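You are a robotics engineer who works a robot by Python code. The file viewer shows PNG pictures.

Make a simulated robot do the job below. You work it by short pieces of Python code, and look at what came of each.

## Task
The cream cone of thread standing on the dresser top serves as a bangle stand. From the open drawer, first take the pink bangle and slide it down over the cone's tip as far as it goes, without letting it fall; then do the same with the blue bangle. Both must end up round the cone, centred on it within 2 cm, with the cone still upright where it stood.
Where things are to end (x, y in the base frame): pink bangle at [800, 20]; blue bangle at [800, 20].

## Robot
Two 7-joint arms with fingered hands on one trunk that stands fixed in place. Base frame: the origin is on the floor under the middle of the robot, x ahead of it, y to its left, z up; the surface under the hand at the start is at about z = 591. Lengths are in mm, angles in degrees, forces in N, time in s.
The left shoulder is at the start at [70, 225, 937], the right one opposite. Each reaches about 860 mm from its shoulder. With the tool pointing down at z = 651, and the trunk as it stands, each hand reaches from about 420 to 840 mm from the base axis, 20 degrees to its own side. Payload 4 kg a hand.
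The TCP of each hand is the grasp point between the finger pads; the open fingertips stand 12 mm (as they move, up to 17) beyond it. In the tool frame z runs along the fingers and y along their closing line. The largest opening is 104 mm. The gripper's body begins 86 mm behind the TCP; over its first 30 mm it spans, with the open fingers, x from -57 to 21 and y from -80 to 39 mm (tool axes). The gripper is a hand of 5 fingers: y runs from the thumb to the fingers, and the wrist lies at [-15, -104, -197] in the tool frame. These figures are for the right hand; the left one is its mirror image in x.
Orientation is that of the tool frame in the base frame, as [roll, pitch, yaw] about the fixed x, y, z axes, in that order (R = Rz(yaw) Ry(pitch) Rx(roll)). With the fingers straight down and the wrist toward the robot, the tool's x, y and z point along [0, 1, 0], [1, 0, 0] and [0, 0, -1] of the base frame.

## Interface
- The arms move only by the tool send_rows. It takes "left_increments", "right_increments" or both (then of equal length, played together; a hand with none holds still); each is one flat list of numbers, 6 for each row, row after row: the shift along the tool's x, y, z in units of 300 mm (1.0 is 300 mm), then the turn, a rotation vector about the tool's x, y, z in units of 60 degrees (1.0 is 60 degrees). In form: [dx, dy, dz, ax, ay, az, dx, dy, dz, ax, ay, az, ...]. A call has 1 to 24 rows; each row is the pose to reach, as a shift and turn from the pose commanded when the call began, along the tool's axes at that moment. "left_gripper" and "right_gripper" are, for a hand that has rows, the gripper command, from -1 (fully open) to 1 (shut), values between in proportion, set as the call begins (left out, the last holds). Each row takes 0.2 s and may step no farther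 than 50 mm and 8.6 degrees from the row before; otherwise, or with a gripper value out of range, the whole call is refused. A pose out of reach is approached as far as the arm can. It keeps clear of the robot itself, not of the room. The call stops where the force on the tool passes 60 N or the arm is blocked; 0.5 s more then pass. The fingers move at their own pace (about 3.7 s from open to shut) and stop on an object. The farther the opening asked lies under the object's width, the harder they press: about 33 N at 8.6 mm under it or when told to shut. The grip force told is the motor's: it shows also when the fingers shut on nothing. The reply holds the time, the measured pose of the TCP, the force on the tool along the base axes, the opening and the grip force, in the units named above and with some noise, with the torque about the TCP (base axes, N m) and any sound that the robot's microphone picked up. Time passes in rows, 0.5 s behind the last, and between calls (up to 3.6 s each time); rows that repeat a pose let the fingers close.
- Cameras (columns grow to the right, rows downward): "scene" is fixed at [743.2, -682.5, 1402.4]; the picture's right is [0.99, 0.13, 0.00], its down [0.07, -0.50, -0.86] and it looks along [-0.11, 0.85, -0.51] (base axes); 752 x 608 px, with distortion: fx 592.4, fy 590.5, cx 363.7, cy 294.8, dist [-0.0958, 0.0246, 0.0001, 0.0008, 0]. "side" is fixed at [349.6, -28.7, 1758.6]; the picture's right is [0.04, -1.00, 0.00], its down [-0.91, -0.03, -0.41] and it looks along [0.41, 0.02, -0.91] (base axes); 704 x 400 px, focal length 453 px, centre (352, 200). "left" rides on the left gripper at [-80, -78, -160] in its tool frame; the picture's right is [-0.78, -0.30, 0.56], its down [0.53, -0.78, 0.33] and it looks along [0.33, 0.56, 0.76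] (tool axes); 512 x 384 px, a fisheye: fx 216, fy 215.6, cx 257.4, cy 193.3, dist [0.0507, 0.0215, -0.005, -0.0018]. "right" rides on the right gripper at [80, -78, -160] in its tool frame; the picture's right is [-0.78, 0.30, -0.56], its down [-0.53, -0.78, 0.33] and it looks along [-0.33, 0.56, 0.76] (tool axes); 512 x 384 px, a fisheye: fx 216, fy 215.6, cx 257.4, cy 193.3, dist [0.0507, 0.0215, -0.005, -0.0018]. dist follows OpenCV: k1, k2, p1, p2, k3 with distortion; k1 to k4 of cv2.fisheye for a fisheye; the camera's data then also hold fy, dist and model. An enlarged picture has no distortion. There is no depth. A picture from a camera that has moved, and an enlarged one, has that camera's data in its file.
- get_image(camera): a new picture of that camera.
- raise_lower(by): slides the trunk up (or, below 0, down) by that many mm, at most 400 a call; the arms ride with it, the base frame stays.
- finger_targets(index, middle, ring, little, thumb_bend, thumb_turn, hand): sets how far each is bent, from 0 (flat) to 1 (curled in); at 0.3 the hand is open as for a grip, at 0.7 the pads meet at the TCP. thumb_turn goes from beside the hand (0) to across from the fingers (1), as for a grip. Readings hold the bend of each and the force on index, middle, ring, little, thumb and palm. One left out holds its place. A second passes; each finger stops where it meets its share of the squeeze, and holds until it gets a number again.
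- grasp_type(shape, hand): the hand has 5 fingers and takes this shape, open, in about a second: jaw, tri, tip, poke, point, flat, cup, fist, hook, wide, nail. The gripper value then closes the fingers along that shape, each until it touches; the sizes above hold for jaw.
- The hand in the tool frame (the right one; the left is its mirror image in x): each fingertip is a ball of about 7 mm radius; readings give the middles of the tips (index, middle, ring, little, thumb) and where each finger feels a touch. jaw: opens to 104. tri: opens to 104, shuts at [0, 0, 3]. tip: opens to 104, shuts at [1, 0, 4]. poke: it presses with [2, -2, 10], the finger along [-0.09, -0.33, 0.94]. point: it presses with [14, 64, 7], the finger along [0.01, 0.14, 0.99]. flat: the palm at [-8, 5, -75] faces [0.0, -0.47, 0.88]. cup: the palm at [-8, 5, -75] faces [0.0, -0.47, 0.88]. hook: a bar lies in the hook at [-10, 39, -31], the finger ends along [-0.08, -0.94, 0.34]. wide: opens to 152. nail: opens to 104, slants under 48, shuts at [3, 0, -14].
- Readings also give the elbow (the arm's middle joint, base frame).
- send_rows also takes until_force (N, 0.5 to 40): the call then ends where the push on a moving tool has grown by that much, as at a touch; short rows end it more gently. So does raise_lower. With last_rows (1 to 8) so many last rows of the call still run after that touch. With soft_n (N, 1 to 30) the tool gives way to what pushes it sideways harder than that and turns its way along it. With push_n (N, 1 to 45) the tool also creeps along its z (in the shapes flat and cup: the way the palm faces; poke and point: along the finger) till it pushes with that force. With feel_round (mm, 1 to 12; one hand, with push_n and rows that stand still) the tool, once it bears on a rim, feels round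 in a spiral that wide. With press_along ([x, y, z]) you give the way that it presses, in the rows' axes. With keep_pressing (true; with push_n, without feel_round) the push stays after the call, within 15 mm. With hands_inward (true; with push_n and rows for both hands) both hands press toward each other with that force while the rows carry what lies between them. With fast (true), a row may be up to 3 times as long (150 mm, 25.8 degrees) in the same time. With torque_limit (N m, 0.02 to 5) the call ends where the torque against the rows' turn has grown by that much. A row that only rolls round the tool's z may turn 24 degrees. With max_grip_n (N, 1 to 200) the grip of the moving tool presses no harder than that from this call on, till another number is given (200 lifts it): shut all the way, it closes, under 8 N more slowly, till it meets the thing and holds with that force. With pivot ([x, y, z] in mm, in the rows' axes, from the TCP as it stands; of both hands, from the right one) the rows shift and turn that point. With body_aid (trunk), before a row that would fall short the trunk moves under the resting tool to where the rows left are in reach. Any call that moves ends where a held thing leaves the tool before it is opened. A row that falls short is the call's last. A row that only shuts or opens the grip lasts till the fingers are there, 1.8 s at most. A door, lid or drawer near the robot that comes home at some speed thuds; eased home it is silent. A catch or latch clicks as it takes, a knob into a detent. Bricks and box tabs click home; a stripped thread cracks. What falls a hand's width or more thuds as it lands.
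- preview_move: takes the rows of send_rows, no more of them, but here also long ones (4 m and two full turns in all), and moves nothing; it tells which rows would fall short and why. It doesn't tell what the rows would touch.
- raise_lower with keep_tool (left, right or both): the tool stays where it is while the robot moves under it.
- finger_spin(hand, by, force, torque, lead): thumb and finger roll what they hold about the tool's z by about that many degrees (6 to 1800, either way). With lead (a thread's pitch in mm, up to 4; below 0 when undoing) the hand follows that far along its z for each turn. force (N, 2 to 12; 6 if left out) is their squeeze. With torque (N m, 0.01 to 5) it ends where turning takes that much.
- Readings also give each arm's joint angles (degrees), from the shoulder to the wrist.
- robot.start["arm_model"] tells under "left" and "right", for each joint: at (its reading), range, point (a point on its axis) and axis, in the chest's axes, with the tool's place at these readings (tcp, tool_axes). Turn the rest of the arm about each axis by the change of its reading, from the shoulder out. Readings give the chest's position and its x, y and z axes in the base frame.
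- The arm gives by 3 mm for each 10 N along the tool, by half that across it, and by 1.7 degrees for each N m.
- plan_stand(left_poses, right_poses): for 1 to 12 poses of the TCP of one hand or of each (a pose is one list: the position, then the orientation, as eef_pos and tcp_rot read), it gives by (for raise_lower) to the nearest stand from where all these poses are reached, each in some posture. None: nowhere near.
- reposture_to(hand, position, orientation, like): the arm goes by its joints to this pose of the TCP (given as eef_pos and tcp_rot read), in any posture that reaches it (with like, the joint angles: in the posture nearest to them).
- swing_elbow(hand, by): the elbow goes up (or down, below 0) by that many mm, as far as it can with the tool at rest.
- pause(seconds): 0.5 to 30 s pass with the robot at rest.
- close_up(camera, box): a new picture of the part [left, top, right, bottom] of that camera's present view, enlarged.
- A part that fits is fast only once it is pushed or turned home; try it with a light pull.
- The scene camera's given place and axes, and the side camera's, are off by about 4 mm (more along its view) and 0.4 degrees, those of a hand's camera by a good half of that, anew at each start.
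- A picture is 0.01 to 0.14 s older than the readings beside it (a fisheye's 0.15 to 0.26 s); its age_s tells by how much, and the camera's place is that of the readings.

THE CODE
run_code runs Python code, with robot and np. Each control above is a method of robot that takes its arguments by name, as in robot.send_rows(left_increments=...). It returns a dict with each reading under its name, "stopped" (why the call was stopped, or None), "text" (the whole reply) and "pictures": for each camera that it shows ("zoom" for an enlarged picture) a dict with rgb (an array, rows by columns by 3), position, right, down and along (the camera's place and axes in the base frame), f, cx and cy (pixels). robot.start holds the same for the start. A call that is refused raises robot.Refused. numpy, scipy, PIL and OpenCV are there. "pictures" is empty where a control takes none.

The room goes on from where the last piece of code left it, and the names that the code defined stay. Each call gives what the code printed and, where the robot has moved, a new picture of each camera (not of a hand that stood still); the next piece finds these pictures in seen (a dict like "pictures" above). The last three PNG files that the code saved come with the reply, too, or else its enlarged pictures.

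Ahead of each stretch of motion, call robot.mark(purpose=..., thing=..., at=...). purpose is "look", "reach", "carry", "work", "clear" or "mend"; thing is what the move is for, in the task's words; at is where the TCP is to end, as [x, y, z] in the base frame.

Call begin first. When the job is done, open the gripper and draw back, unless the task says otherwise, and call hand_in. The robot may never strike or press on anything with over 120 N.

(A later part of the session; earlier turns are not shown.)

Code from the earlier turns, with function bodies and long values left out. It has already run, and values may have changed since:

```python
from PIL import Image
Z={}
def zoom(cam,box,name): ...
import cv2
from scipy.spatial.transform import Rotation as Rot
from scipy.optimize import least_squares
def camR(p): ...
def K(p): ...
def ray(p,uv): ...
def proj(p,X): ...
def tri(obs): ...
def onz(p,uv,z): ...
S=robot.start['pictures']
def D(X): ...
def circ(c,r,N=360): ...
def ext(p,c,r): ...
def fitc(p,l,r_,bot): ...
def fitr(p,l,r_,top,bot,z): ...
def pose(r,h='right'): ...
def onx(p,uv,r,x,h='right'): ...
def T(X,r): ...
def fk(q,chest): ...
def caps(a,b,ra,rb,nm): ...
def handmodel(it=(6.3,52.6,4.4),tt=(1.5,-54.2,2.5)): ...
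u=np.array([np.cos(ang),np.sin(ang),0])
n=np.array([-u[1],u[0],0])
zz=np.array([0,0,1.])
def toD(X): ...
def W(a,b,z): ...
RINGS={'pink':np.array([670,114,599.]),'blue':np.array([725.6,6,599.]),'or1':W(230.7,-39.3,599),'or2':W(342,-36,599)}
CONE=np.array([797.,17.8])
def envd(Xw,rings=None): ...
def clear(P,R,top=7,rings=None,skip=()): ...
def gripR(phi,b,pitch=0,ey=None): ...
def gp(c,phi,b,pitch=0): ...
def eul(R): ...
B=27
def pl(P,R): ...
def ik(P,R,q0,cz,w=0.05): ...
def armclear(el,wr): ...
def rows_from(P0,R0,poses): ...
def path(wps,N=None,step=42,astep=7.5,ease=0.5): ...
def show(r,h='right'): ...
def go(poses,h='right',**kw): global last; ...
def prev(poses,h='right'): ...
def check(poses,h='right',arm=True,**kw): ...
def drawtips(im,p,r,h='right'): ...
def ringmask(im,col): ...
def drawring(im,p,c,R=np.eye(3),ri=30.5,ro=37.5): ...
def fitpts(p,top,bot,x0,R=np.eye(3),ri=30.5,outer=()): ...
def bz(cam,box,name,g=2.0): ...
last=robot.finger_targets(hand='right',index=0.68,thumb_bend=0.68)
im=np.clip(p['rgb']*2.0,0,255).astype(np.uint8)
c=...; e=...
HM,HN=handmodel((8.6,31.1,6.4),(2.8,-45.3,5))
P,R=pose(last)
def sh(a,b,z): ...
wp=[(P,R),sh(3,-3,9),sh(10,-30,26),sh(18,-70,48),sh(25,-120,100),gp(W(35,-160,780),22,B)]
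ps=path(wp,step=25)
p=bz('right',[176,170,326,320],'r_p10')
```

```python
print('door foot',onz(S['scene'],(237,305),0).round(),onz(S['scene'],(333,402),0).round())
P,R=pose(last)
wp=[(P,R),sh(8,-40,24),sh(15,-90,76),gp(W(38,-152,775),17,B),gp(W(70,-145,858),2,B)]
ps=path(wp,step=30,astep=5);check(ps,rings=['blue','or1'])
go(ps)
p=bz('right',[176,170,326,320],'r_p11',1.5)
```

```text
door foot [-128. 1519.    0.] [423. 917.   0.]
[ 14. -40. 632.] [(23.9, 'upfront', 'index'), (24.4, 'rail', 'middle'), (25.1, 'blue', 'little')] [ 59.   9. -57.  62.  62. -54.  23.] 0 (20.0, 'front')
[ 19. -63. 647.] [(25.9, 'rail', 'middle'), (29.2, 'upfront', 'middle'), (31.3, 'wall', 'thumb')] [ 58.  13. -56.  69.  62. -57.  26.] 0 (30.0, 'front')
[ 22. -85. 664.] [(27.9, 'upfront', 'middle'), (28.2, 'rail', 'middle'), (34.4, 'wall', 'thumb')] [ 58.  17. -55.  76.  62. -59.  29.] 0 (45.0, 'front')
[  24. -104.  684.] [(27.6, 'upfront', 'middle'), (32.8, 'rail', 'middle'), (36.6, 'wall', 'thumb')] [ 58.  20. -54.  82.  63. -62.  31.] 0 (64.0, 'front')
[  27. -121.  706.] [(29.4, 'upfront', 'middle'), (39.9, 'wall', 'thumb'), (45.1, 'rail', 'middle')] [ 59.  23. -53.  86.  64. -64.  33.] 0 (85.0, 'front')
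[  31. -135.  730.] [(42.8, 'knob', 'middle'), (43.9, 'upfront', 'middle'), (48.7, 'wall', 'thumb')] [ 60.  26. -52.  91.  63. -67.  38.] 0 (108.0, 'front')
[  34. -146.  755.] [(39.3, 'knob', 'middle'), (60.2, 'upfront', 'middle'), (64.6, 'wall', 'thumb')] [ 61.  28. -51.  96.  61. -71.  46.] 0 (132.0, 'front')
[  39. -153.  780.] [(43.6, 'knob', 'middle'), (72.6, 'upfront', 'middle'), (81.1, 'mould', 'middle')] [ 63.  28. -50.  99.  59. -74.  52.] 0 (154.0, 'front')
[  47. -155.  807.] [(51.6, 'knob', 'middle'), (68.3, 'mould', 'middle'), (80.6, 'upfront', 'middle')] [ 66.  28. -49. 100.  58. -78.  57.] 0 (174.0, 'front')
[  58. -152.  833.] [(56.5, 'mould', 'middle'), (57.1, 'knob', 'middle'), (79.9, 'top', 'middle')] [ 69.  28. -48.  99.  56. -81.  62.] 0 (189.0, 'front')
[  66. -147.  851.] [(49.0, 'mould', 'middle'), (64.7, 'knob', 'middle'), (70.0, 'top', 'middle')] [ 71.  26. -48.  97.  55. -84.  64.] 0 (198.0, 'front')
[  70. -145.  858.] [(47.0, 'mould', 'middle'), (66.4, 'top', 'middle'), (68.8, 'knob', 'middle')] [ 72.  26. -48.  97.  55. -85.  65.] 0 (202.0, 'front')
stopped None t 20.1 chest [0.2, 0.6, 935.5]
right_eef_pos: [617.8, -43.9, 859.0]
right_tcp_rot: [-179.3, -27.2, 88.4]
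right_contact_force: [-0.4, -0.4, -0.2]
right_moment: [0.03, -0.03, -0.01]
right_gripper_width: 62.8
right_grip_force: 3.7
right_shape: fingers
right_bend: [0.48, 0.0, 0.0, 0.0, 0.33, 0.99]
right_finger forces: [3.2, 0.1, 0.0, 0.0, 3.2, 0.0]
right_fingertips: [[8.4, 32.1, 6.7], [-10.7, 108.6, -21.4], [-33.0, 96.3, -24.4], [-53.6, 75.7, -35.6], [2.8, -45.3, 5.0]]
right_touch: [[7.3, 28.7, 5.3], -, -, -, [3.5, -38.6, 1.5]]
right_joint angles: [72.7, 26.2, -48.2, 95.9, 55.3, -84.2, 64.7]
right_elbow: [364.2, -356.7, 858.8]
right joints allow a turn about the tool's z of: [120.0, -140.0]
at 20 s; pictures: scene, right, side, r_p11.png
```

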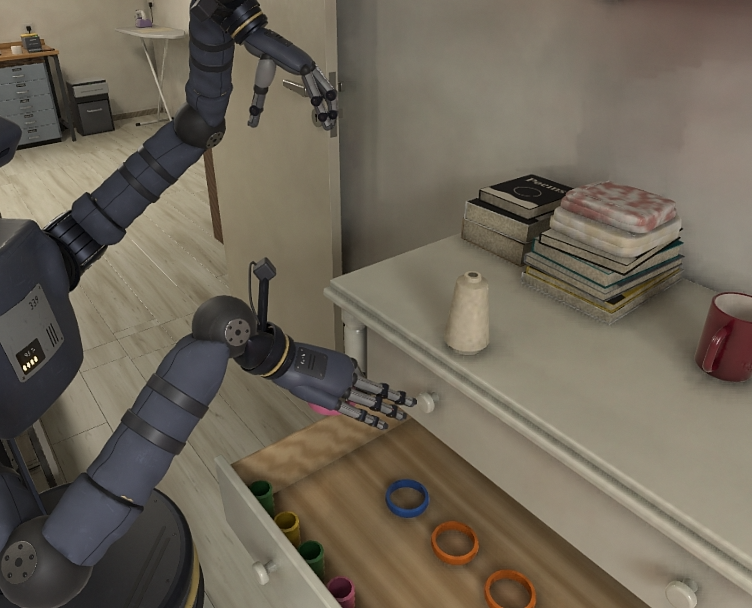

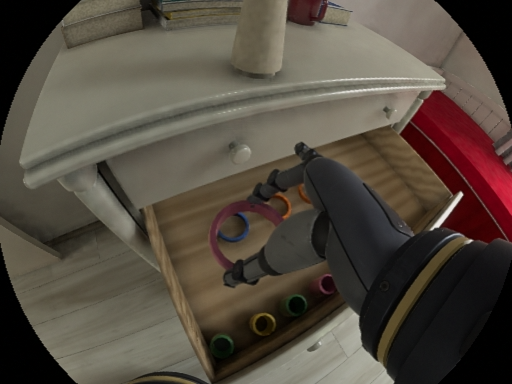

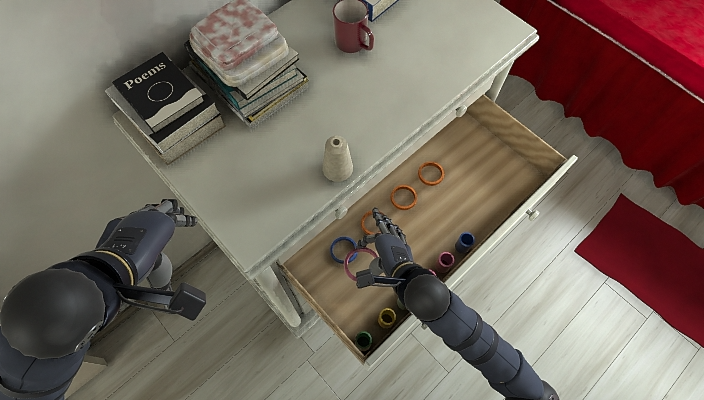

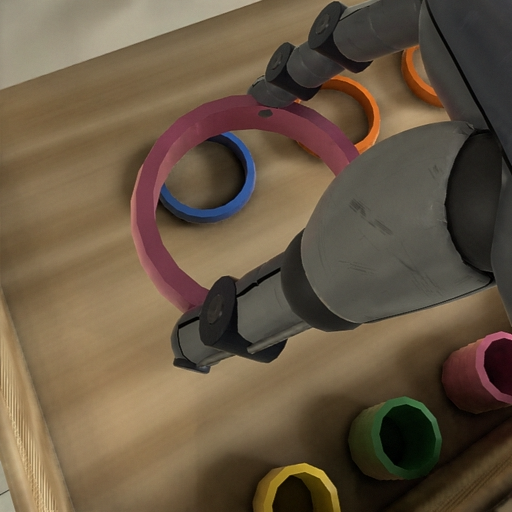

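```python
last=robot.raise_lower(by=205);show(last)
C0=np.array([1,-2,7.])
if last['stopped'] is None and last['right_finger forces'][0]>1:
    tgt=gp([*CONE,1053],-27,B)
    ps=path([pose(last),gp([740,-2,1064],-20,B),tgt],step=30,astep=5);check(ps,rings=[])
    go(ps);print(tgt[0],eul(tgt[1]))
    bz('right',[176,170,326,320],'r_c1',1.3);bz('scene',[410,200,540,360],'sc_c1',1.2);bz('side',[295,110,385,190],'si_c1',1.2)
```

```text
stopped None t 23.2 chest [0.7, 0.1, 1142.4]
right_eef_pos: [619.1, -43.9, 1063.5]
right_tcp_rot: [-179.5, -27.2, 88.5]
right_contact_force: [0.4, -0.3, -0.7]
right_moment: [-0.01, 0.0, -0.01]
right_gripper_width: 62.8
right_grip_force: 2.8
right_shape: fingers
right_bend: [0.48, 0.0, 0.0, 0.0, 0.33, 0.99]
right_finger forces: [3.1, 0.0, 0.0, 0.0, 3.1, 0.0]
right_fingertips: [[8.4, 32.1, 6.7], [-10.7, 108.6, -21.4], [-33.0, 96.3, -24.4], [-53.6, 75.7, -35.6], [2.8, -45.3, 5.0]]
right_touch: [[7.0, 27.9, 4.9], -, -, -, [3.7, -38.2, 2.3]]
right_joint angles: [72.9, 26.5, -48.9, 95.9, 55.5, -83.5, 64.9]
right_elbow: [362.8, -359.7, 1066.8]
[  78. -138. 1059.] [(93.0, 'cone', 'middle'), (161.6, 'top', 'middle'), (169.9, 'mould', 'middle')] [ 74.  25. -50.  94.  54. -84.  66.] 0 (317.0, 'cone')
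[  88. -119. 1061.] [(86.8, 'cone', 'middle'), (158.4, 'top', 'index'), (165.6, 'mould', 'index')] [ 75.  22. -51.  90.  50. -84.  69.] 0 (303.0, 'cone')
[ 100.  -98. 1063.] [(82.0, 'cone', 'middle'), (152.8, 'top', 'index'), (161.8, 'mould', 'index')] [ 77.  19. -52.  84.  47. -84.  72.] 0 (287.0, 'cone')
[ 112.  -75. 1064.] [(67.0, 'cone', 'index'), (148.2, 'top', 'index'), (159.3, 'mould', 'index')] [ 79.  16. -53.  78.  44. -83.  74.] 0 (270.0, 'cone')
[ 124.  -51. 1064.] [(49.3, 'cone', 'index'), (145.9, 'top', 'index'), (158.7, 'mould', 'index')] [ 81.  11. -55.  70.  41. -82.  76.] 0 (251.0, 'cone')
[ 136.  -27. 1064.] [(35.4, 'cone', 'index'), (145.5, 'top', 'index'), (157.7, 'mould', 'thumb')] [ 83.   7. -56.  61.  39. -79.  76.] 0 (232.0, 'cone')
[ 147.   -3. 1060.] [(27.6, 'cone', 'index'), (140.6, 'top', 'thumb'), (153.6, 'mould', 'thumb')] [ 86.   2. -56.  50.  37. -76.  77.] 0 (212.0, 'cone')
[ 156.   14. 1055.] [(26.3, 'cone', 'index'), (135.8, 'top', 'thumb'), (148.8, 'mould', 'thumb')] [ 88.  -3. -57.  39.  37. -72.  76.] 0 (197.0, 'cone')
[ 159.   21. 1053.] [(28.0, 'cone', 'index'), (133.9, 'top', 'thumb'), (146.9, 'mould', 'thumb')] [ 89.  -5. -57.  34.  36. -70.  75.] 0 (191.0, 'cone')
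stopped None t 25.4 chest [0.2, 0.2, 1142.3]
right_eef_pos: [794.1, 14.5, 1059.7]
right_tcp_rot: [-179.7, -26.9, 59.1]
right_contact_force: [0.3, 0.5, -0.2]
right_moment: [0.02, -0.01, 0.0]
right_gripper_width: 62.8
right_grip_force: 3.7
right_shape: fingers
right_bend: [0.48, 0.0, 0.0, 0.0, 0.33, 0.99]
right_finger forces: [3.1, 0.1, 0.0, 0.0, 3.0, 0.1]
right_fingertips: [[8.4, 32.1, 6.7], [-10.7, 108.6, -21.4], [-33.0, 96.3, -24.4], [-53.6, 75.7, -35.6], [2.8, -45.3, 5.0]]
right_touch: [[7.0, 27.5, 4.5], -, -, -, [4.2, -38.4, 2.4]]
right_joint angles: [89.9, -4.8, -60.1, 34.3, 39.2, -69.5, 76.3]
right_elbow: [398.3, -180.1, 1152.1]
right joints allow a turn about the tool's z of: [10.0, -80.0]
[ 796.68657754   13.26236022 1058.77161949] [-179.58355632  -26.97628088   59.24832993]
at 25 s; pictures: scene, right, left, side, r_c1.png, sc_c1.png, si_c1.png
```

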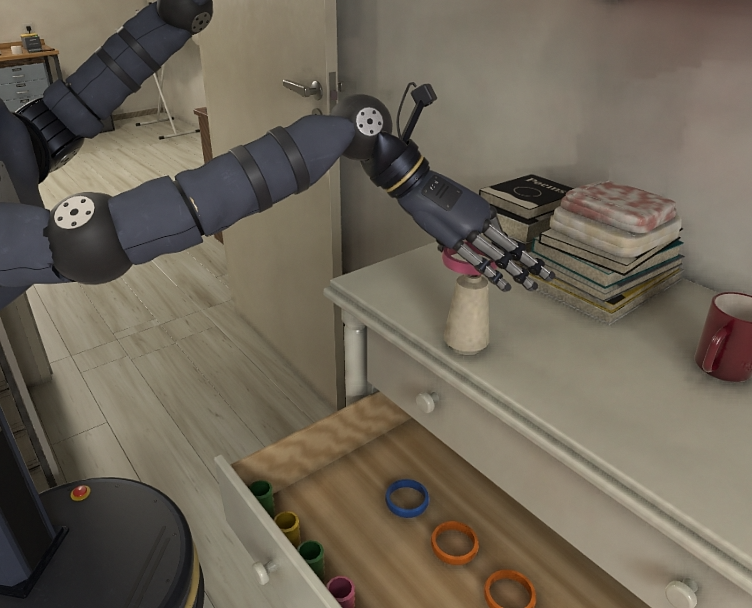

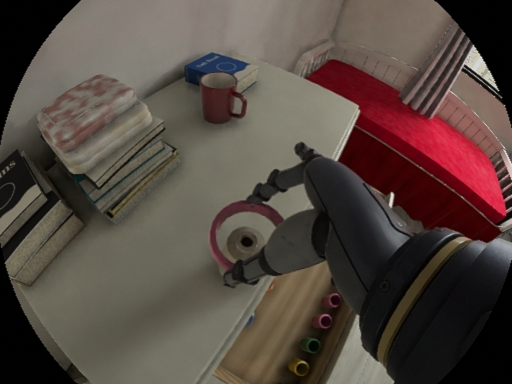

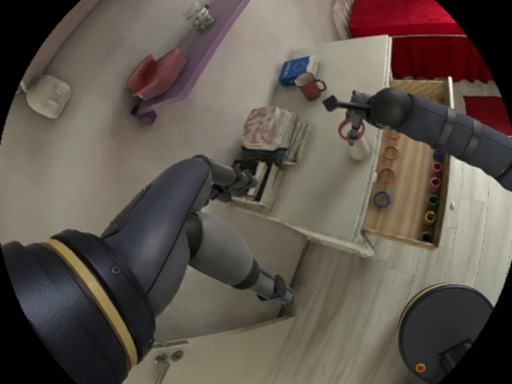

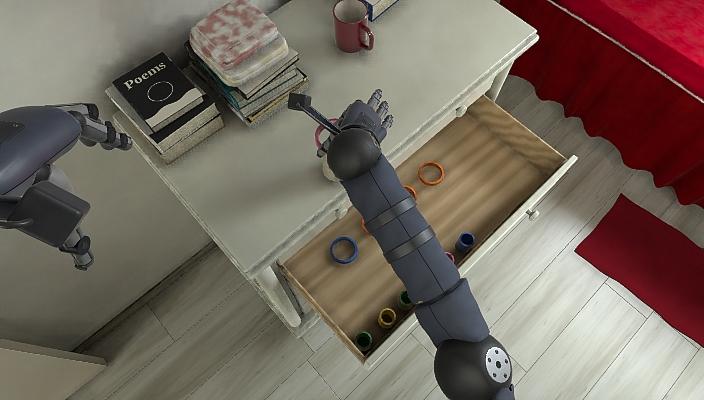

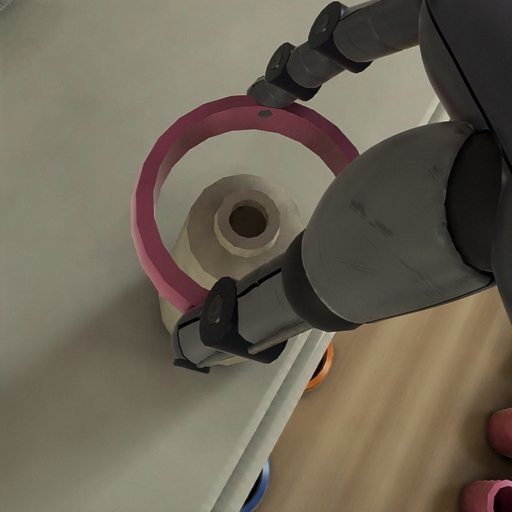

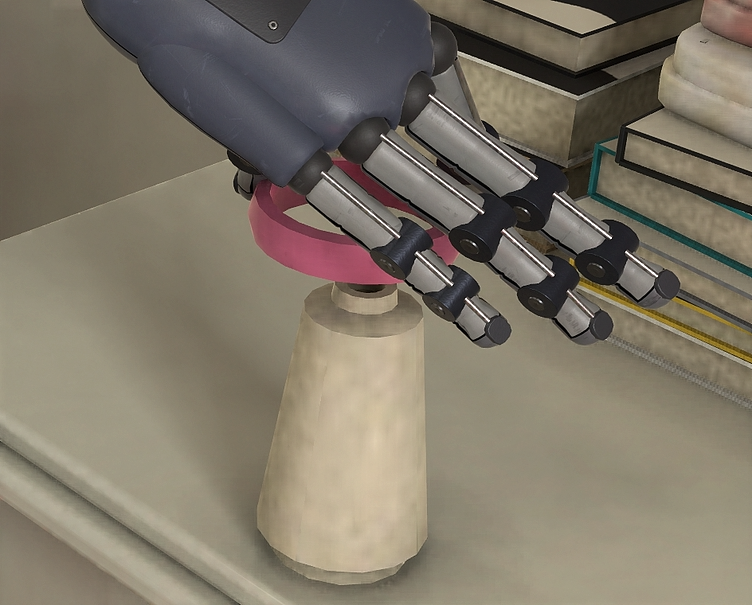

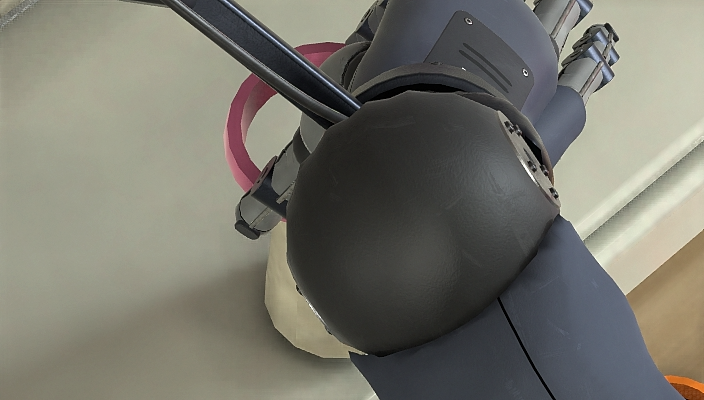

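```python
TIP=np.array([*CONE,1029.4])
def anchor(p,uv,X=TIP,ref=None):
    o,d=ray(ref or p,uv);off=X-(o+d*((X-o)@d));q=dict(p);q['position']=np.array(p['position'])+off;print('off',off.round(1));return q
pr=anchor(Z['r_c1'],(247.5,219));psn=anchor(Z['sc_c1'],(388,100),ref=Z['sc_c']);psi=anchor(Z['si_c1'],(331,97),ref=Z['si_c'])
def fit5(obs,c0,tilt=True,ri=30.3):
    def f(v):
        R=Rot.from_rotvec([np.radians(v[3]),np.radians(v[4]),0]).as_matrix();res=[]
        for p,kind,pts in obs:
            if kind=='sil':
                X=np.r_[circ([0,0,8],ri+5,600),circ([0,0,0],ri+6.7,600),circ([0,0,-8],ri+5,600)];q=cv2.convexHull(proj(p,X@R.T+c0+v[:3]).astype(np.float32))
            else: q=proj(p,circ([0,0,8 if kind=='top' else -8],ri,1000)@R.T+c0+v[:3]).astype(np.float32)
            sc=((c0-p['position'])@p['along'])/p['f']
            res+=[sc*cv2.pointPolygonTest(q,(float(a[0]),float(a[1])),True) for a in pts]
        return np.r_[res,(0.01 if tilt else 10)*v[3:]]
    def jac(v):return np.array([(f(v+0.05*e)-f(v-0.05*e))/0.1 for e in np.eye(5)]).T
    s=least_squares(f,np.zeros(5),jac=jac);return (c0+s.x[:3]).round(1),s.x[3:].round(1),np.round(s.fun,1)
obs=[(pr,'top',[(153,207),(164,152),(205,116),(300,119),(340,153),(162,245),(192,279)]),(pr,'bot',[(208,138),(255,129),(300,143),(330,173)]),(pr,'sil',[(131,220),(146,157),(202,104),(145,270),(178,308),(335,123)]),
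(psn,'sil',[(248,213),(253,243),(290,269),(330,281),(370,284),(263,181)]),(psn,'top',[(270,196),(290,219),(320,231)]),
(psi,'sil',[(224,135),(231,103),(231,168),(318,43)])]
c,t,e=fit5(obs,np.array([*CONE,1053]));print(c,t,e,T(c,last))
Rr=Rot.from_rotvec([*np.radians(t),0]).as_matrix()
for nm,p in (('o1',pr),('o2',psn),('o3',psi)):
    im=np.clip(p['rgb']*1.3,0,255).astype(np.uint8);drawring(im,p,c,Rr,30.3,37)
    for z_,r_ in ((1029.4,11.2),(1019,21.3),(926,31.8)):
        for a in proj(p,circ([*CONE,z_],r_,60)):cv2.circle(im,(int(round(a[0])),int(round(a[1]))),1,(255,0,0),-1)
    Image.fromarray(im).save(nm+'.png')
```

```text
off [-0.7  0.6 -0.3]
off [-0.  -0.1 -0.2]
off [0.6 0.1 0.4]
[ 791.9   19.1 1054.5] [-0.5 -1.2] [ 0.1 -0.9 -0.5  0.4  0.3 -0.1  0.7  0.1 -0.1 -0.2  0.2  0.2  0.1  0.2
  0.4  0.7 -0.4 -0.8 -0.9  0.5  0.3  0.4  0.7 -0.3 -0.3 -0.4 -0.5 -0.4
 -0.1  0.7 -0.  -0. ] [ 0.2 -4.2  5.9]
at 25 s; pictures: o1.png, o2.png, o3.png
```

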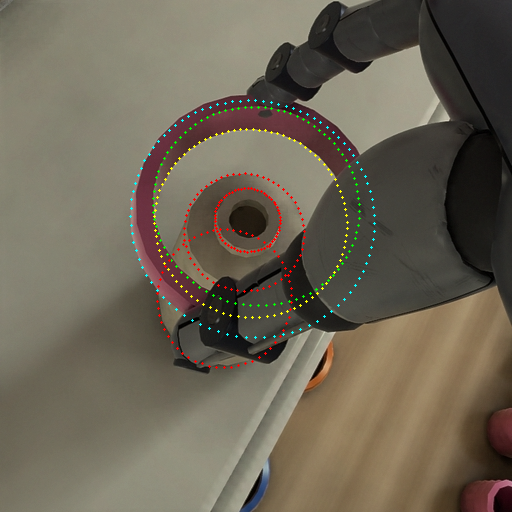

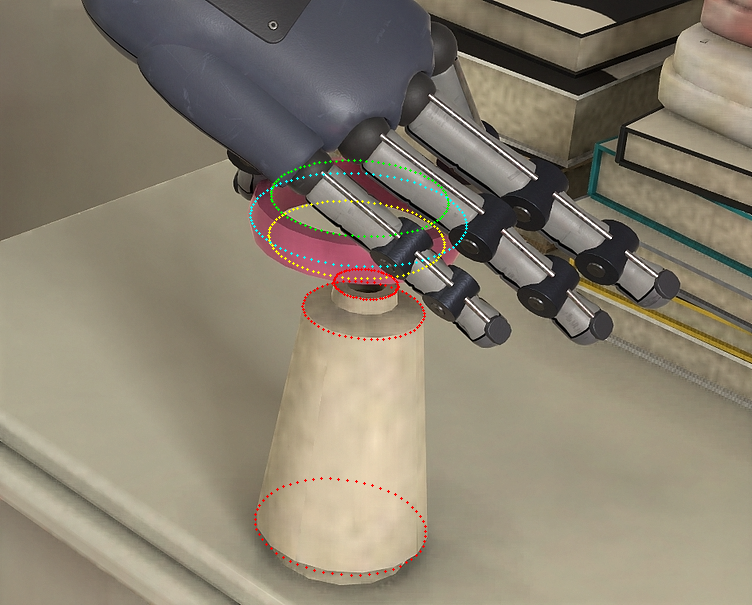

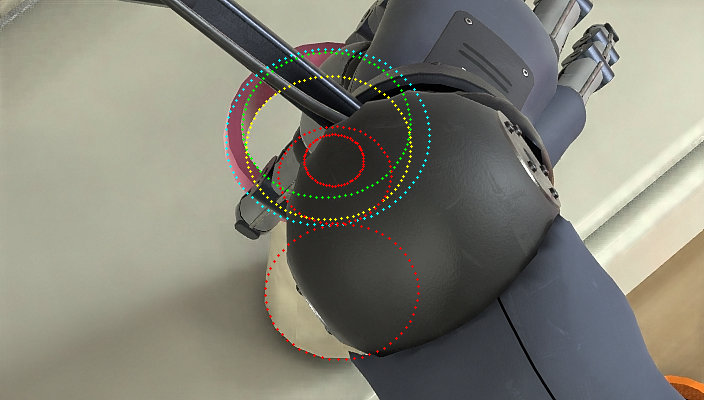

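```python
P,R=pose(last);C0=T(c,last);d=np.r_[CONE-c[:2],0]
ps=path([(P,R),(P+d-[0,0,16],R),(P+d-[0,0,72],R)],step=13);check(ps,rings=[])
go(ps);print(ps[-1][0])
bz('right',[176,150,326,300],'r_c2',1.3);bz('scene',[410,240,540,370],'sc_c2',1.2);bz('side',[295,115,385,195],'si_c2',1.2);
```

```text
[ 156.   20. 1049.] [(24.5, 'cone', 'index'), (129.6, 'top', 'thumb'), (142.6, 'mould', 'thumb')] [ 89.  -5. -60.  34.  39. -69.  77.] 0 (187.0, 'cone')
[ 159.   21. 1039.] [(20.4, 'cone', 'index'), (119.0, 'top', 'thumb'), (132.0, 'mould', 'thumb')] [ 89.  -5. -61.  34.  39. -68.  76.] 0 (177.0, 'cone')
[ 159.   21. 1028.] [(12.0, 'cone', 'index'), (107.8, 'top', 'thumb'), (120.8, 'mould', 'thumb')] [ 87.  -5. -61.  34.  38. -67.  77.] 0 (168.0, 'cone')
[ 159.   21. 1017.] [(7.9, 'cone', 'index'), (96.7, 'top', 'thumb'), (109.7, 'mould', 'thumb')] [ 86.  -4. -61.  35.  38. -67.  78.] 0 (160.0, 'cone')
[ 159.   21. 1005.] [(5.9, 'cone', 'index'), (85.6, 'top', 'thumb'), (98.6, 'mould', 'thumb')] [ 85.  -4. -62.  36.  37. -66.  78.] 0 (151.0, 'cone')
[159.  21. 994.] [(4.6, 'cone', 'index'), (74.4, 'top', 'thumb'), (87.4, 'mould', 'thumb')] [ 84.  -4. -62.  36.  37. -65.  79.] 0 (143.0, 'cone')
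[159.  21. 986.] [(3.7, 'cone', 'index'), (66.1, 'top', 'thumb'), (79.1, 'mould', 'thumb')] [ 83.  -4. -62.  36.  36. -65.  79.] 0 (137.0, 'cone')
[159.  21. 983.] [(3.2, 'cone', 'index'), (62.7, 'top', 'thumb'), (75.7, 'mould', 'thumb')] [ 83.  -4. -62.  36.  36. -64.  80.] 0 (135.0, 'cone')
stopped None t 27.4 chest [-0.1, -0.9, 1141.5]
right_eef_pos: [801.4, 13.3, 987.0]
right_tcp_rot: [-179.7, -27.0, 59.1]
right_contact_force: [0.8, -0.1, -0.2]
right_moment: [0.0, 0.02, -0.01]
right_gripper_width: 62.8
right_grip_force: 3.3
right_shape: fingers
right_bend: [0.48, 0.0, 0.0, 0.0, 0.33, 0.99]
right_finger forces: [3.1, 0.0, 0.0, 0.1, 2.9, 0.1]
right_fingertips: [[8.4, 32.1, 6.7], [-10.7, 108.6, -21.4], [-33.0, 96.3, -24.4], [-53.6, 75.7, -35.6], [2.8, -45.3, 5.0]]
right_touch: [[7.1, 28.0, 6.0], -, -, -, [4.2, -37.5, 1.9]]
right_joint angles: [87.9, -2.7, -78.5, 34.2, 50.8, -59.6, 83.0]
right_elbow: [399.2, -188.1, 1133.9]
right joints allow a turn about the tool's z of: [10.0, -50.0]
[799.2  13.2 987.7]
at 27 s; pictures: scene, right, side, r_c2.png, sc_c2.png, si_c2.png
```

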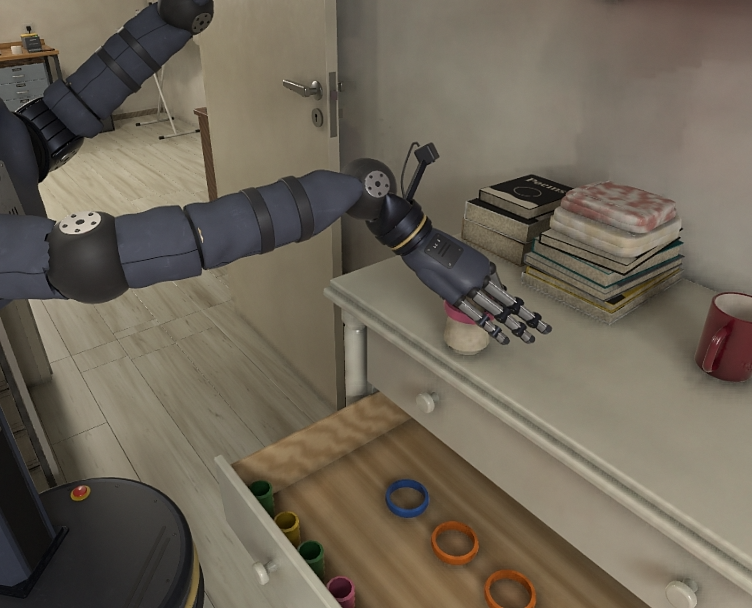

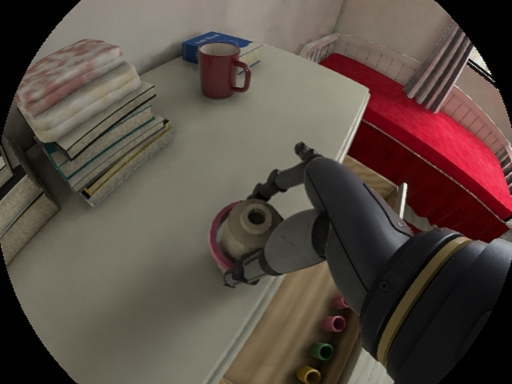

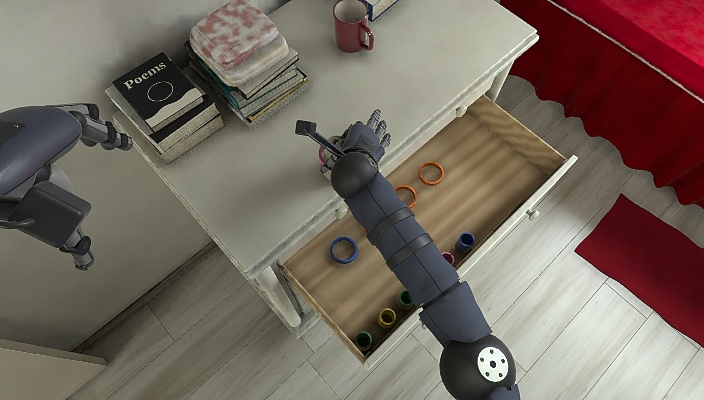

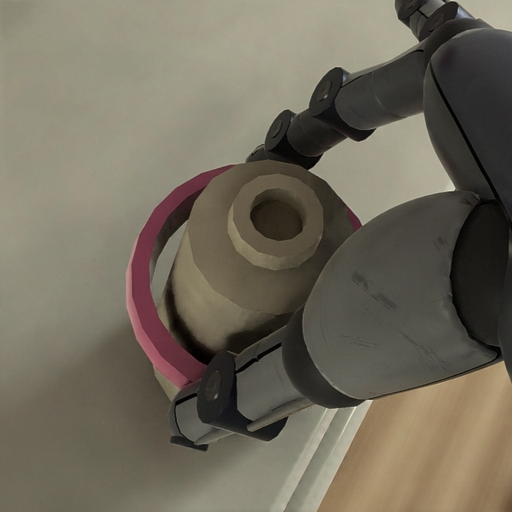

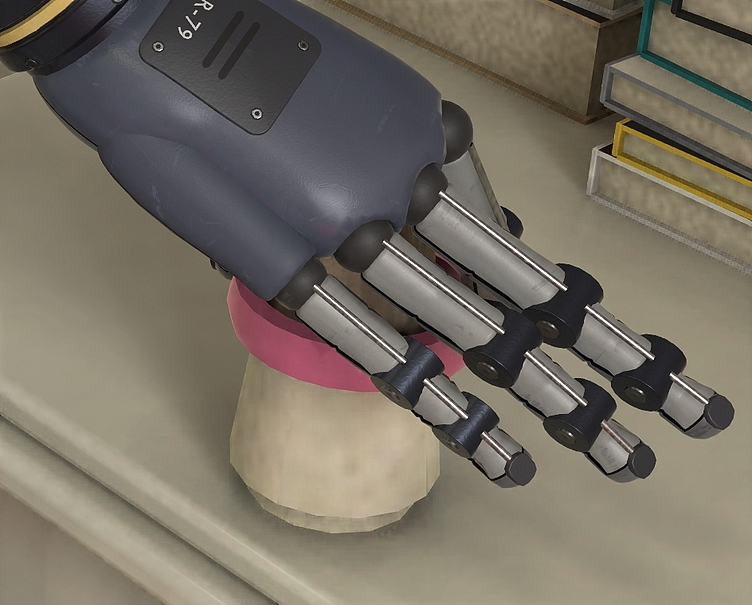

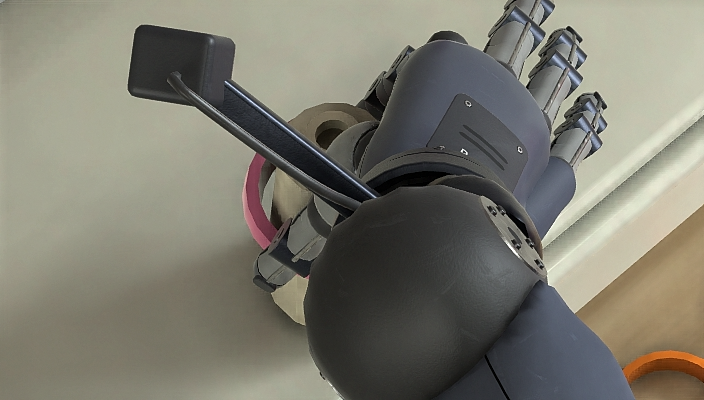

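```python
pr=anchor(Z['r_c2'],(277,214));psn=anchor(Z['sc_c2'],(388,100),ref=Z['sc_c']);psi=anchor(Z['si_c2'],(331,97),ref=Z['si_c'])
obs=[(pr,'top',[(150,278),(161,227),(200,190),(159,320),(188,354)]),(pr,'sil',[(125,296),(143,230),(197,177),(139,346),(177,387)]),
(psn,'sil',[(228,302),(235,338),(279,370),(322,387),(366,392)]),(psn,'top',[(275,312),(310,327)]),
(psi,'sil',[(243,198),(249,170),(249,230)])]
c,t,e=fit5(obs,np.array([*CONE,982]),tilt=False);print(c,t,e,T(c,last))
for nm,p in (('o1',pr),('o2',psn)):
    im=np.clip(p['rgb']*1.3,0,255).astype(np.uint8);drawring(im,p,c,np.eye(3),30.3,37)
    for z_,r_ in ((1029.4,11.2),(1019,21.3),(926,31.8)):
        for a in proj(p,circ([*CONE,z_],r_,60)):cv2.circle(im,(int(round(a[0])),int(round(a[1]))),1,(255,0,0),-1)
    Image.fromarray(im).save(nm+'.png')
P,R=pose(last)
for dz in (25,35,42):
    d=envd(HM[:,:3]@R.T+P-[2,0,dz])['cone']-HM[:,3];print(dz,{str(k):round(float(d[HN==k].min()),1) for k in ('thenar','palm','index','thumb')})
X,e=tri([(Z['r_c2'],(322,358)),(Z['si_c2'],(330,210))]);print('tMCP',T(X,last),e)
```

```text
off [-0.8  0.1 -0.4]
off [-0.  -0.1 -0.2]
off [0.6 0.1 0.4]
[798.4  17.3 982.2] [0. 0.] [ 0.4 -0.3 -0.1  0.1  0.7 -0.   0.5  0.5  0.1  0.9  0.1 -0.3  0.9  0.1
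  0.1 -0.7 -0.3 -0.8 -0.4 -1.3  0.   0. ] [-0.5 -4.6  5.2]
25 {'thenar': 3.9, 'palm': 19.5, 'index': 0.5, 'thumb': 5.7}
35 {'thenar': 2.8, 'palm': 12.2, 'index': -0.7, 'thumb': 4.6}
42 {'thenar': 2.0, 'palm': 8.2, 'index': -1.4, 'thumb': 3.8}
tMCP [  5.3 -34.6 -46.5] [0.6, 0.6]
at 27 s; pictures: o1.png, o2.png
```

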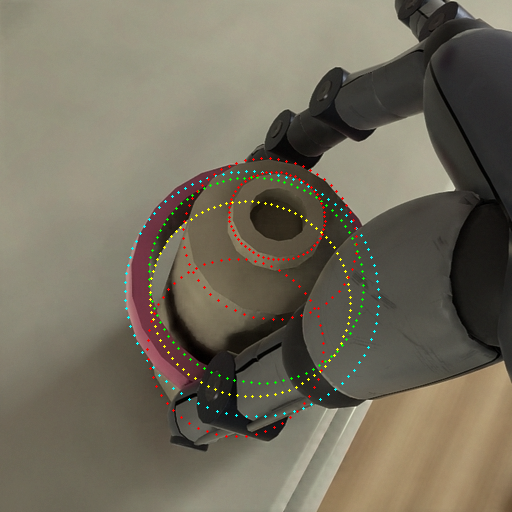

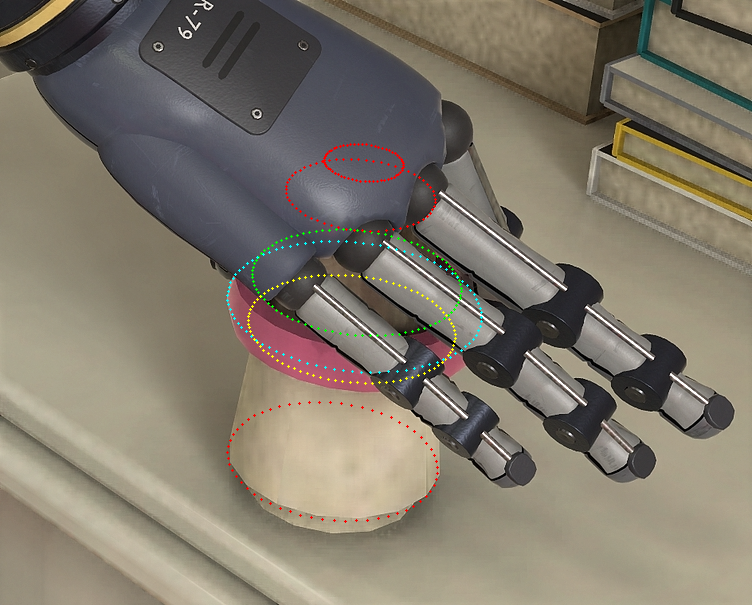

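```python
robot.mark(purpose='work',thing='pink bangle',at=[800,14,952])
P,R=pose(last);C0=T(c,last);cc=P+R@C0
th=R@(np.array([4,-29,-66])-C0);th[2]=0;th/=np.linalg.norm(th);axis=np.cross(zz,th);print(th,axis)
ps=[]
for dz in [4,8,12,16,19,22,24,26,28,30,32,34,36,38,40,42,44]:
    k=min(1,dz/16);Rk=Rot.from_rotvec(axis*np.radians(2.2*k)).as_matrix()@R
    ps.append((cc+k*np.array([-1.3,0.5,0])-[0,0,dz]-Rk@C0,Rk))
go(ps,until_force=2)
P,R=pose(last);print('ring',P+R@C0)
bz('right',[176,130,346,300],'r_c3',1.3);bz('scene',[410,260,540,380],'sc_c3',1.2);bz('side',[295,115,385,195],'si_c3',1.2);
```

```text
[-0.94642115 -0.32293498  0.        ] [ 0.32293498 -0.94642115  0.        ]
stopped stopped in row 11 (right hand): the force on the tool changed by as much as was asked; the commanded pose now lies on the row's line, as far along as the tool got t 30.2 chest [-0.2, -1.0, 1141.2]
right_eef_pos: [800.0, 12.3, 958.9]
right_tcp_rot: [178.5, -28.6, 59.9]
right_contact_force: [-0.2, 0.6, 1.9]
right_moment: [0.0, 0.02, 0.03]
right_gripper_width: 62.8
right_grip_force: 3.3
right_shape: fingers
right_bend: [0.48, 0.0, 0.0, 0.0, 0.33, 0.99]
right_finger forces: [3.2, 0.0, 0.1, 0.0, 3.2, 0.0]
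right_fingertips: [[8.4, 32.1, 6.7], [-10.7, 108.6, -21.4], [-33.0, 96.3, -24.4], [-53.6, 75.7, -35.6], [2.8, -45.3, 5.0]]
right_touch: [[6.6, 27.5, 5.4], -, -, -, [3.8, -37.8, 2.1]]
right_joint angles: [85.6, 0.2, -82.8, 39.9, 48.8, -56.4, 89.4]
right_elbow: [399.5, -207.9, 1119.0]
right joints allow a turn about the tool's z of: [20.0, -50.0]
stopped in row 11 (right hand): the force on the tool changed by as much as was asked; the commanded pose now lies on the row's line, as far along as the tool got
ring [797.19611203  16.36076232 953.99098568]
at 30 s; pictures: scene, right, side, r_c3.png, sc_c3.png, si_c3.png
```

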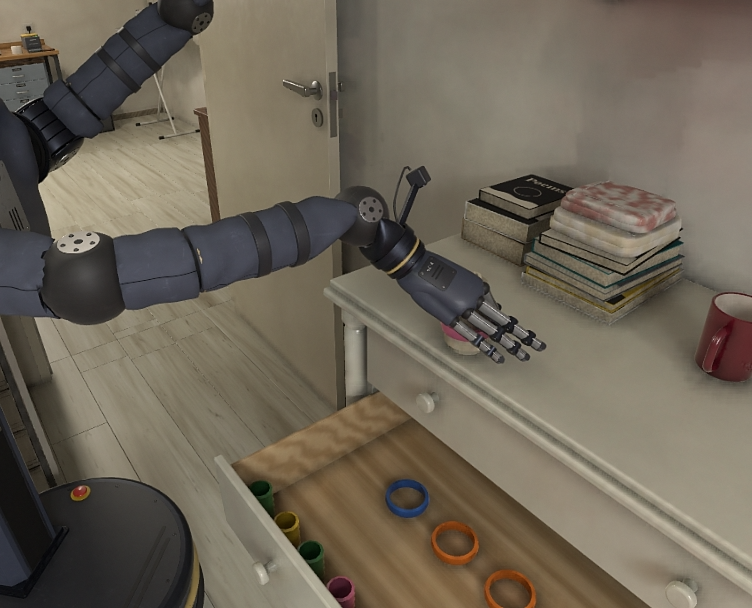

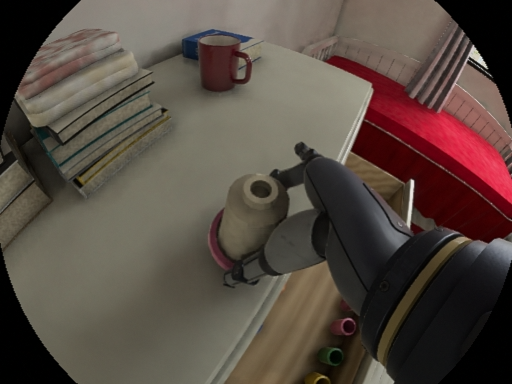

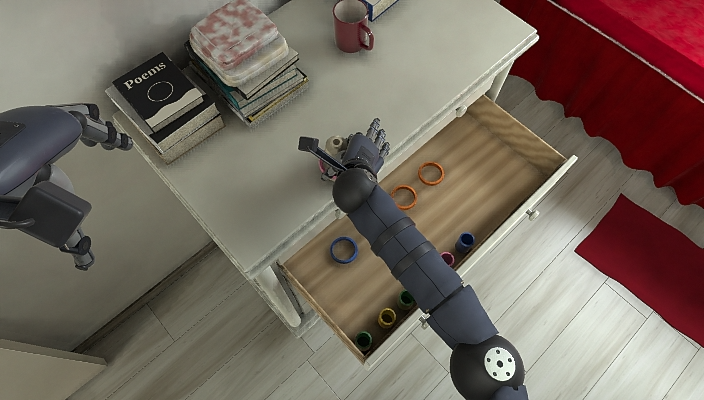

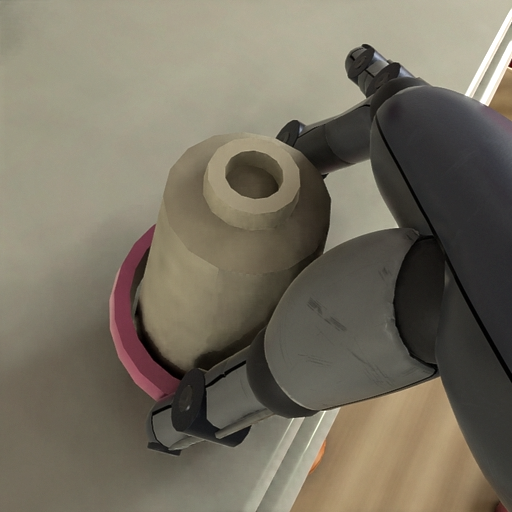

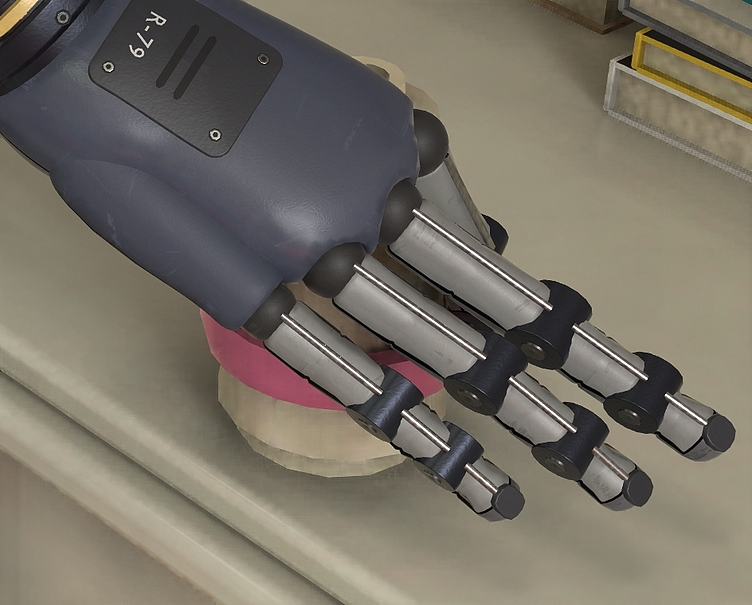

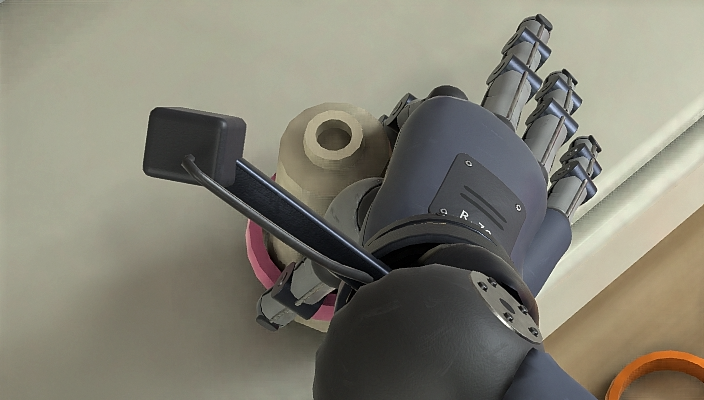

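```python
P,R=pose(last)
go([(P+[0,0.4,-dz],R) for dz in (1.2,2.4,3.6,4.8,6,7.2,8.4,9.6)],until_force=2)
P,R=pose(last);print('ring',P+R@C0)
bz('right',[176,130,346,300],'r_c4',1.3);bz('scene',[410,260,540,380],'sc_c4',1.2);
```

```text
stopped stopped in row 4 (right hand): the force on the tool changed by as much as was asked; the commanded pose now lies on the row's line, as far along as the tool got t 31.5 chest [-0.2, -1.0, 1141.2]
right_eef_pos: [799.8, 12.5, 957.7]
right_tcp_rot: [178.5, -28.6, 59.9]
right_contact_force: [0.2, 0.0, 0.5]
right_moment: [0.04, -0.02, 0.03]
right_gripper_width: 62.8
right_grip_force: 3.3
right_shape: fingers
right_bend: [0.48, 0.0, 0.0, 0.0, 0.33, 0.99]
right_finger forces: [3.4, 0.0, 0.1, 0.1, 3.3, 0.1]
right_fingertips: [[8.9, 32.3, 6.9], [-10.7, 108.6, -21.4], [-33.0, 96.3, -24.4], [-53.6, 75.7, -35.6], [2.8, -45.3, 5.0]]
right_touch: [[7.6, 27.5, 3.9], -, -, -, [4.2, -37.9, 1.9]]
right_joint angles: [85.5, 0.2, -82.7, 40.0, 48.7, -56.3, 89.5]
right_elbow: [399.5, -207.9, 1119.0]
right joints allow a turn about the tool's z of: [20.0, -50.0]
stopped in row 4 (right hand): the force on the tool changed by as much as was asked; the commanded pose now lies on the row's line, as far along as the tool got
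ring [796.99611203  16.56076232 952.79098568]
at 31 s; pictures: scene, side, r_c4.png, sc_c4.png
```

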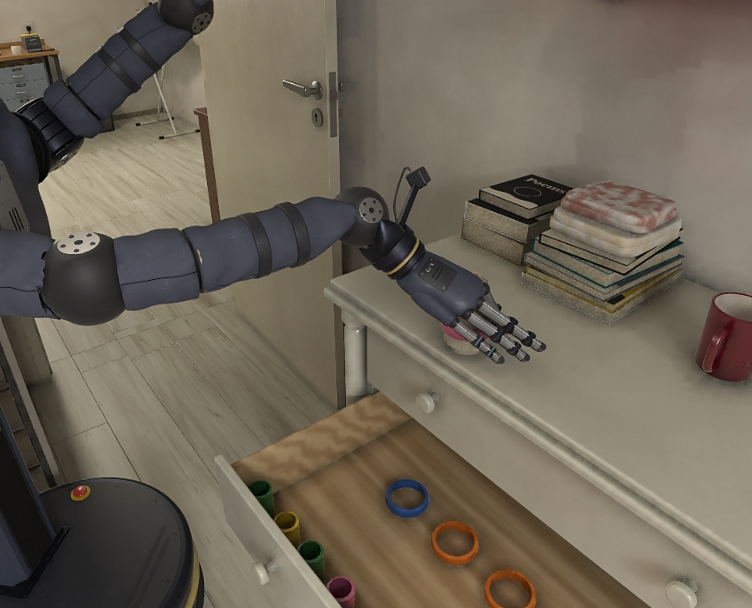

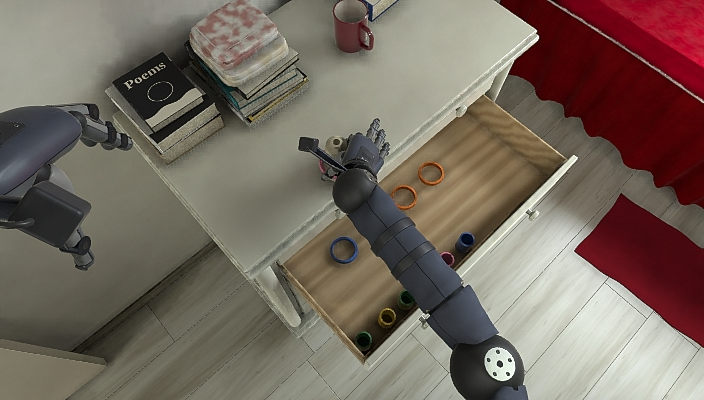

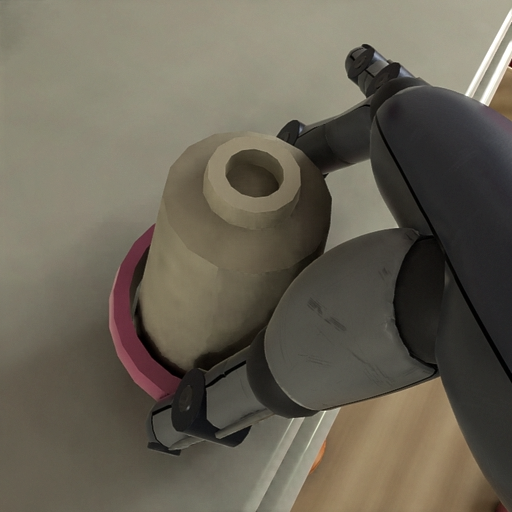

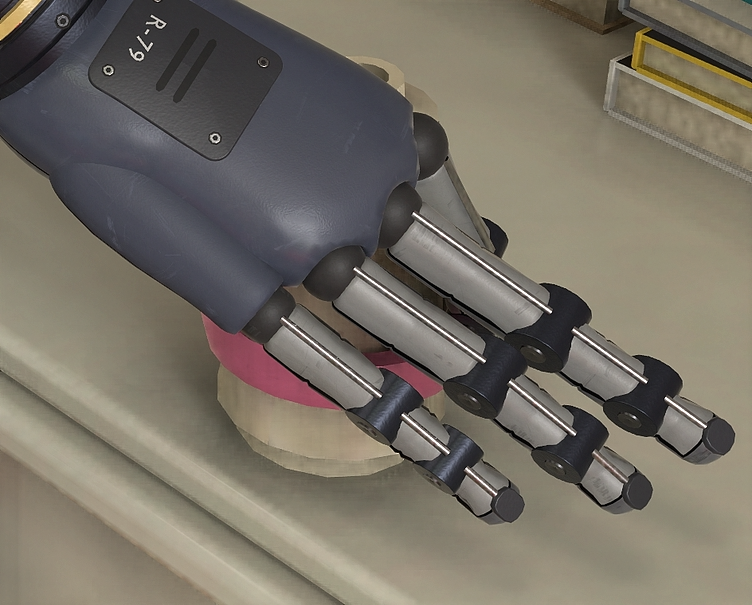

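```python
robot.mark(purpose='clear',thing='pink bangle',at=[600,-310,1045])
last=robot.finger_targets(hand='right',index=0.28,thumb_bend=0.28);show(last)
bz('right',[176,130,346,300],'r_c5',1.3);bz('scene',[410,260,540,380],'sc_c5',1.2);bz('side',[295,115,385,195],'si_c5',1.2);
```

```text
stopped None t 32.7 chest [-0.0, -1.0, 1141.2]
right_eef_pos: [799.9, 12.8, 957.3]
right_tcp_rot: [178.5, -28.6, 59.9]
right_contact_force: [0.2, 0.0, -0.1]
right_mean force: [-0.01, -0.33, 0.28]
right_moment: [0.01, 0.0, 0.0]
right_gripper_width: 85.4
right_grip_force: 0.1
right_shape: fingers
right_bend: [0.4, 0.0, 0.0, 0.0, 0.32, 0.99]
right_finger forces: [0.0, 0.0, 0.0, 0.1, 0.1, 0.0]
right_fingertips: [[6.3, 42.2, 7.0], [-11.7, 110.0, -24.3], [-33.0, 96.3, -24.4], [-53.6, 75.7, -35.6], [-3.0, -57.2, 2.3]]
right_joint angles: [85.4, 0.1, -82.8, 39.9, 48.6, -56.3, 89.5]
right_elbow: [399.5, -207.9, 1119.0]
at 33 s; pictures: scene, right, side, r_c5.png, sc_c5.png, si_c5.png
```

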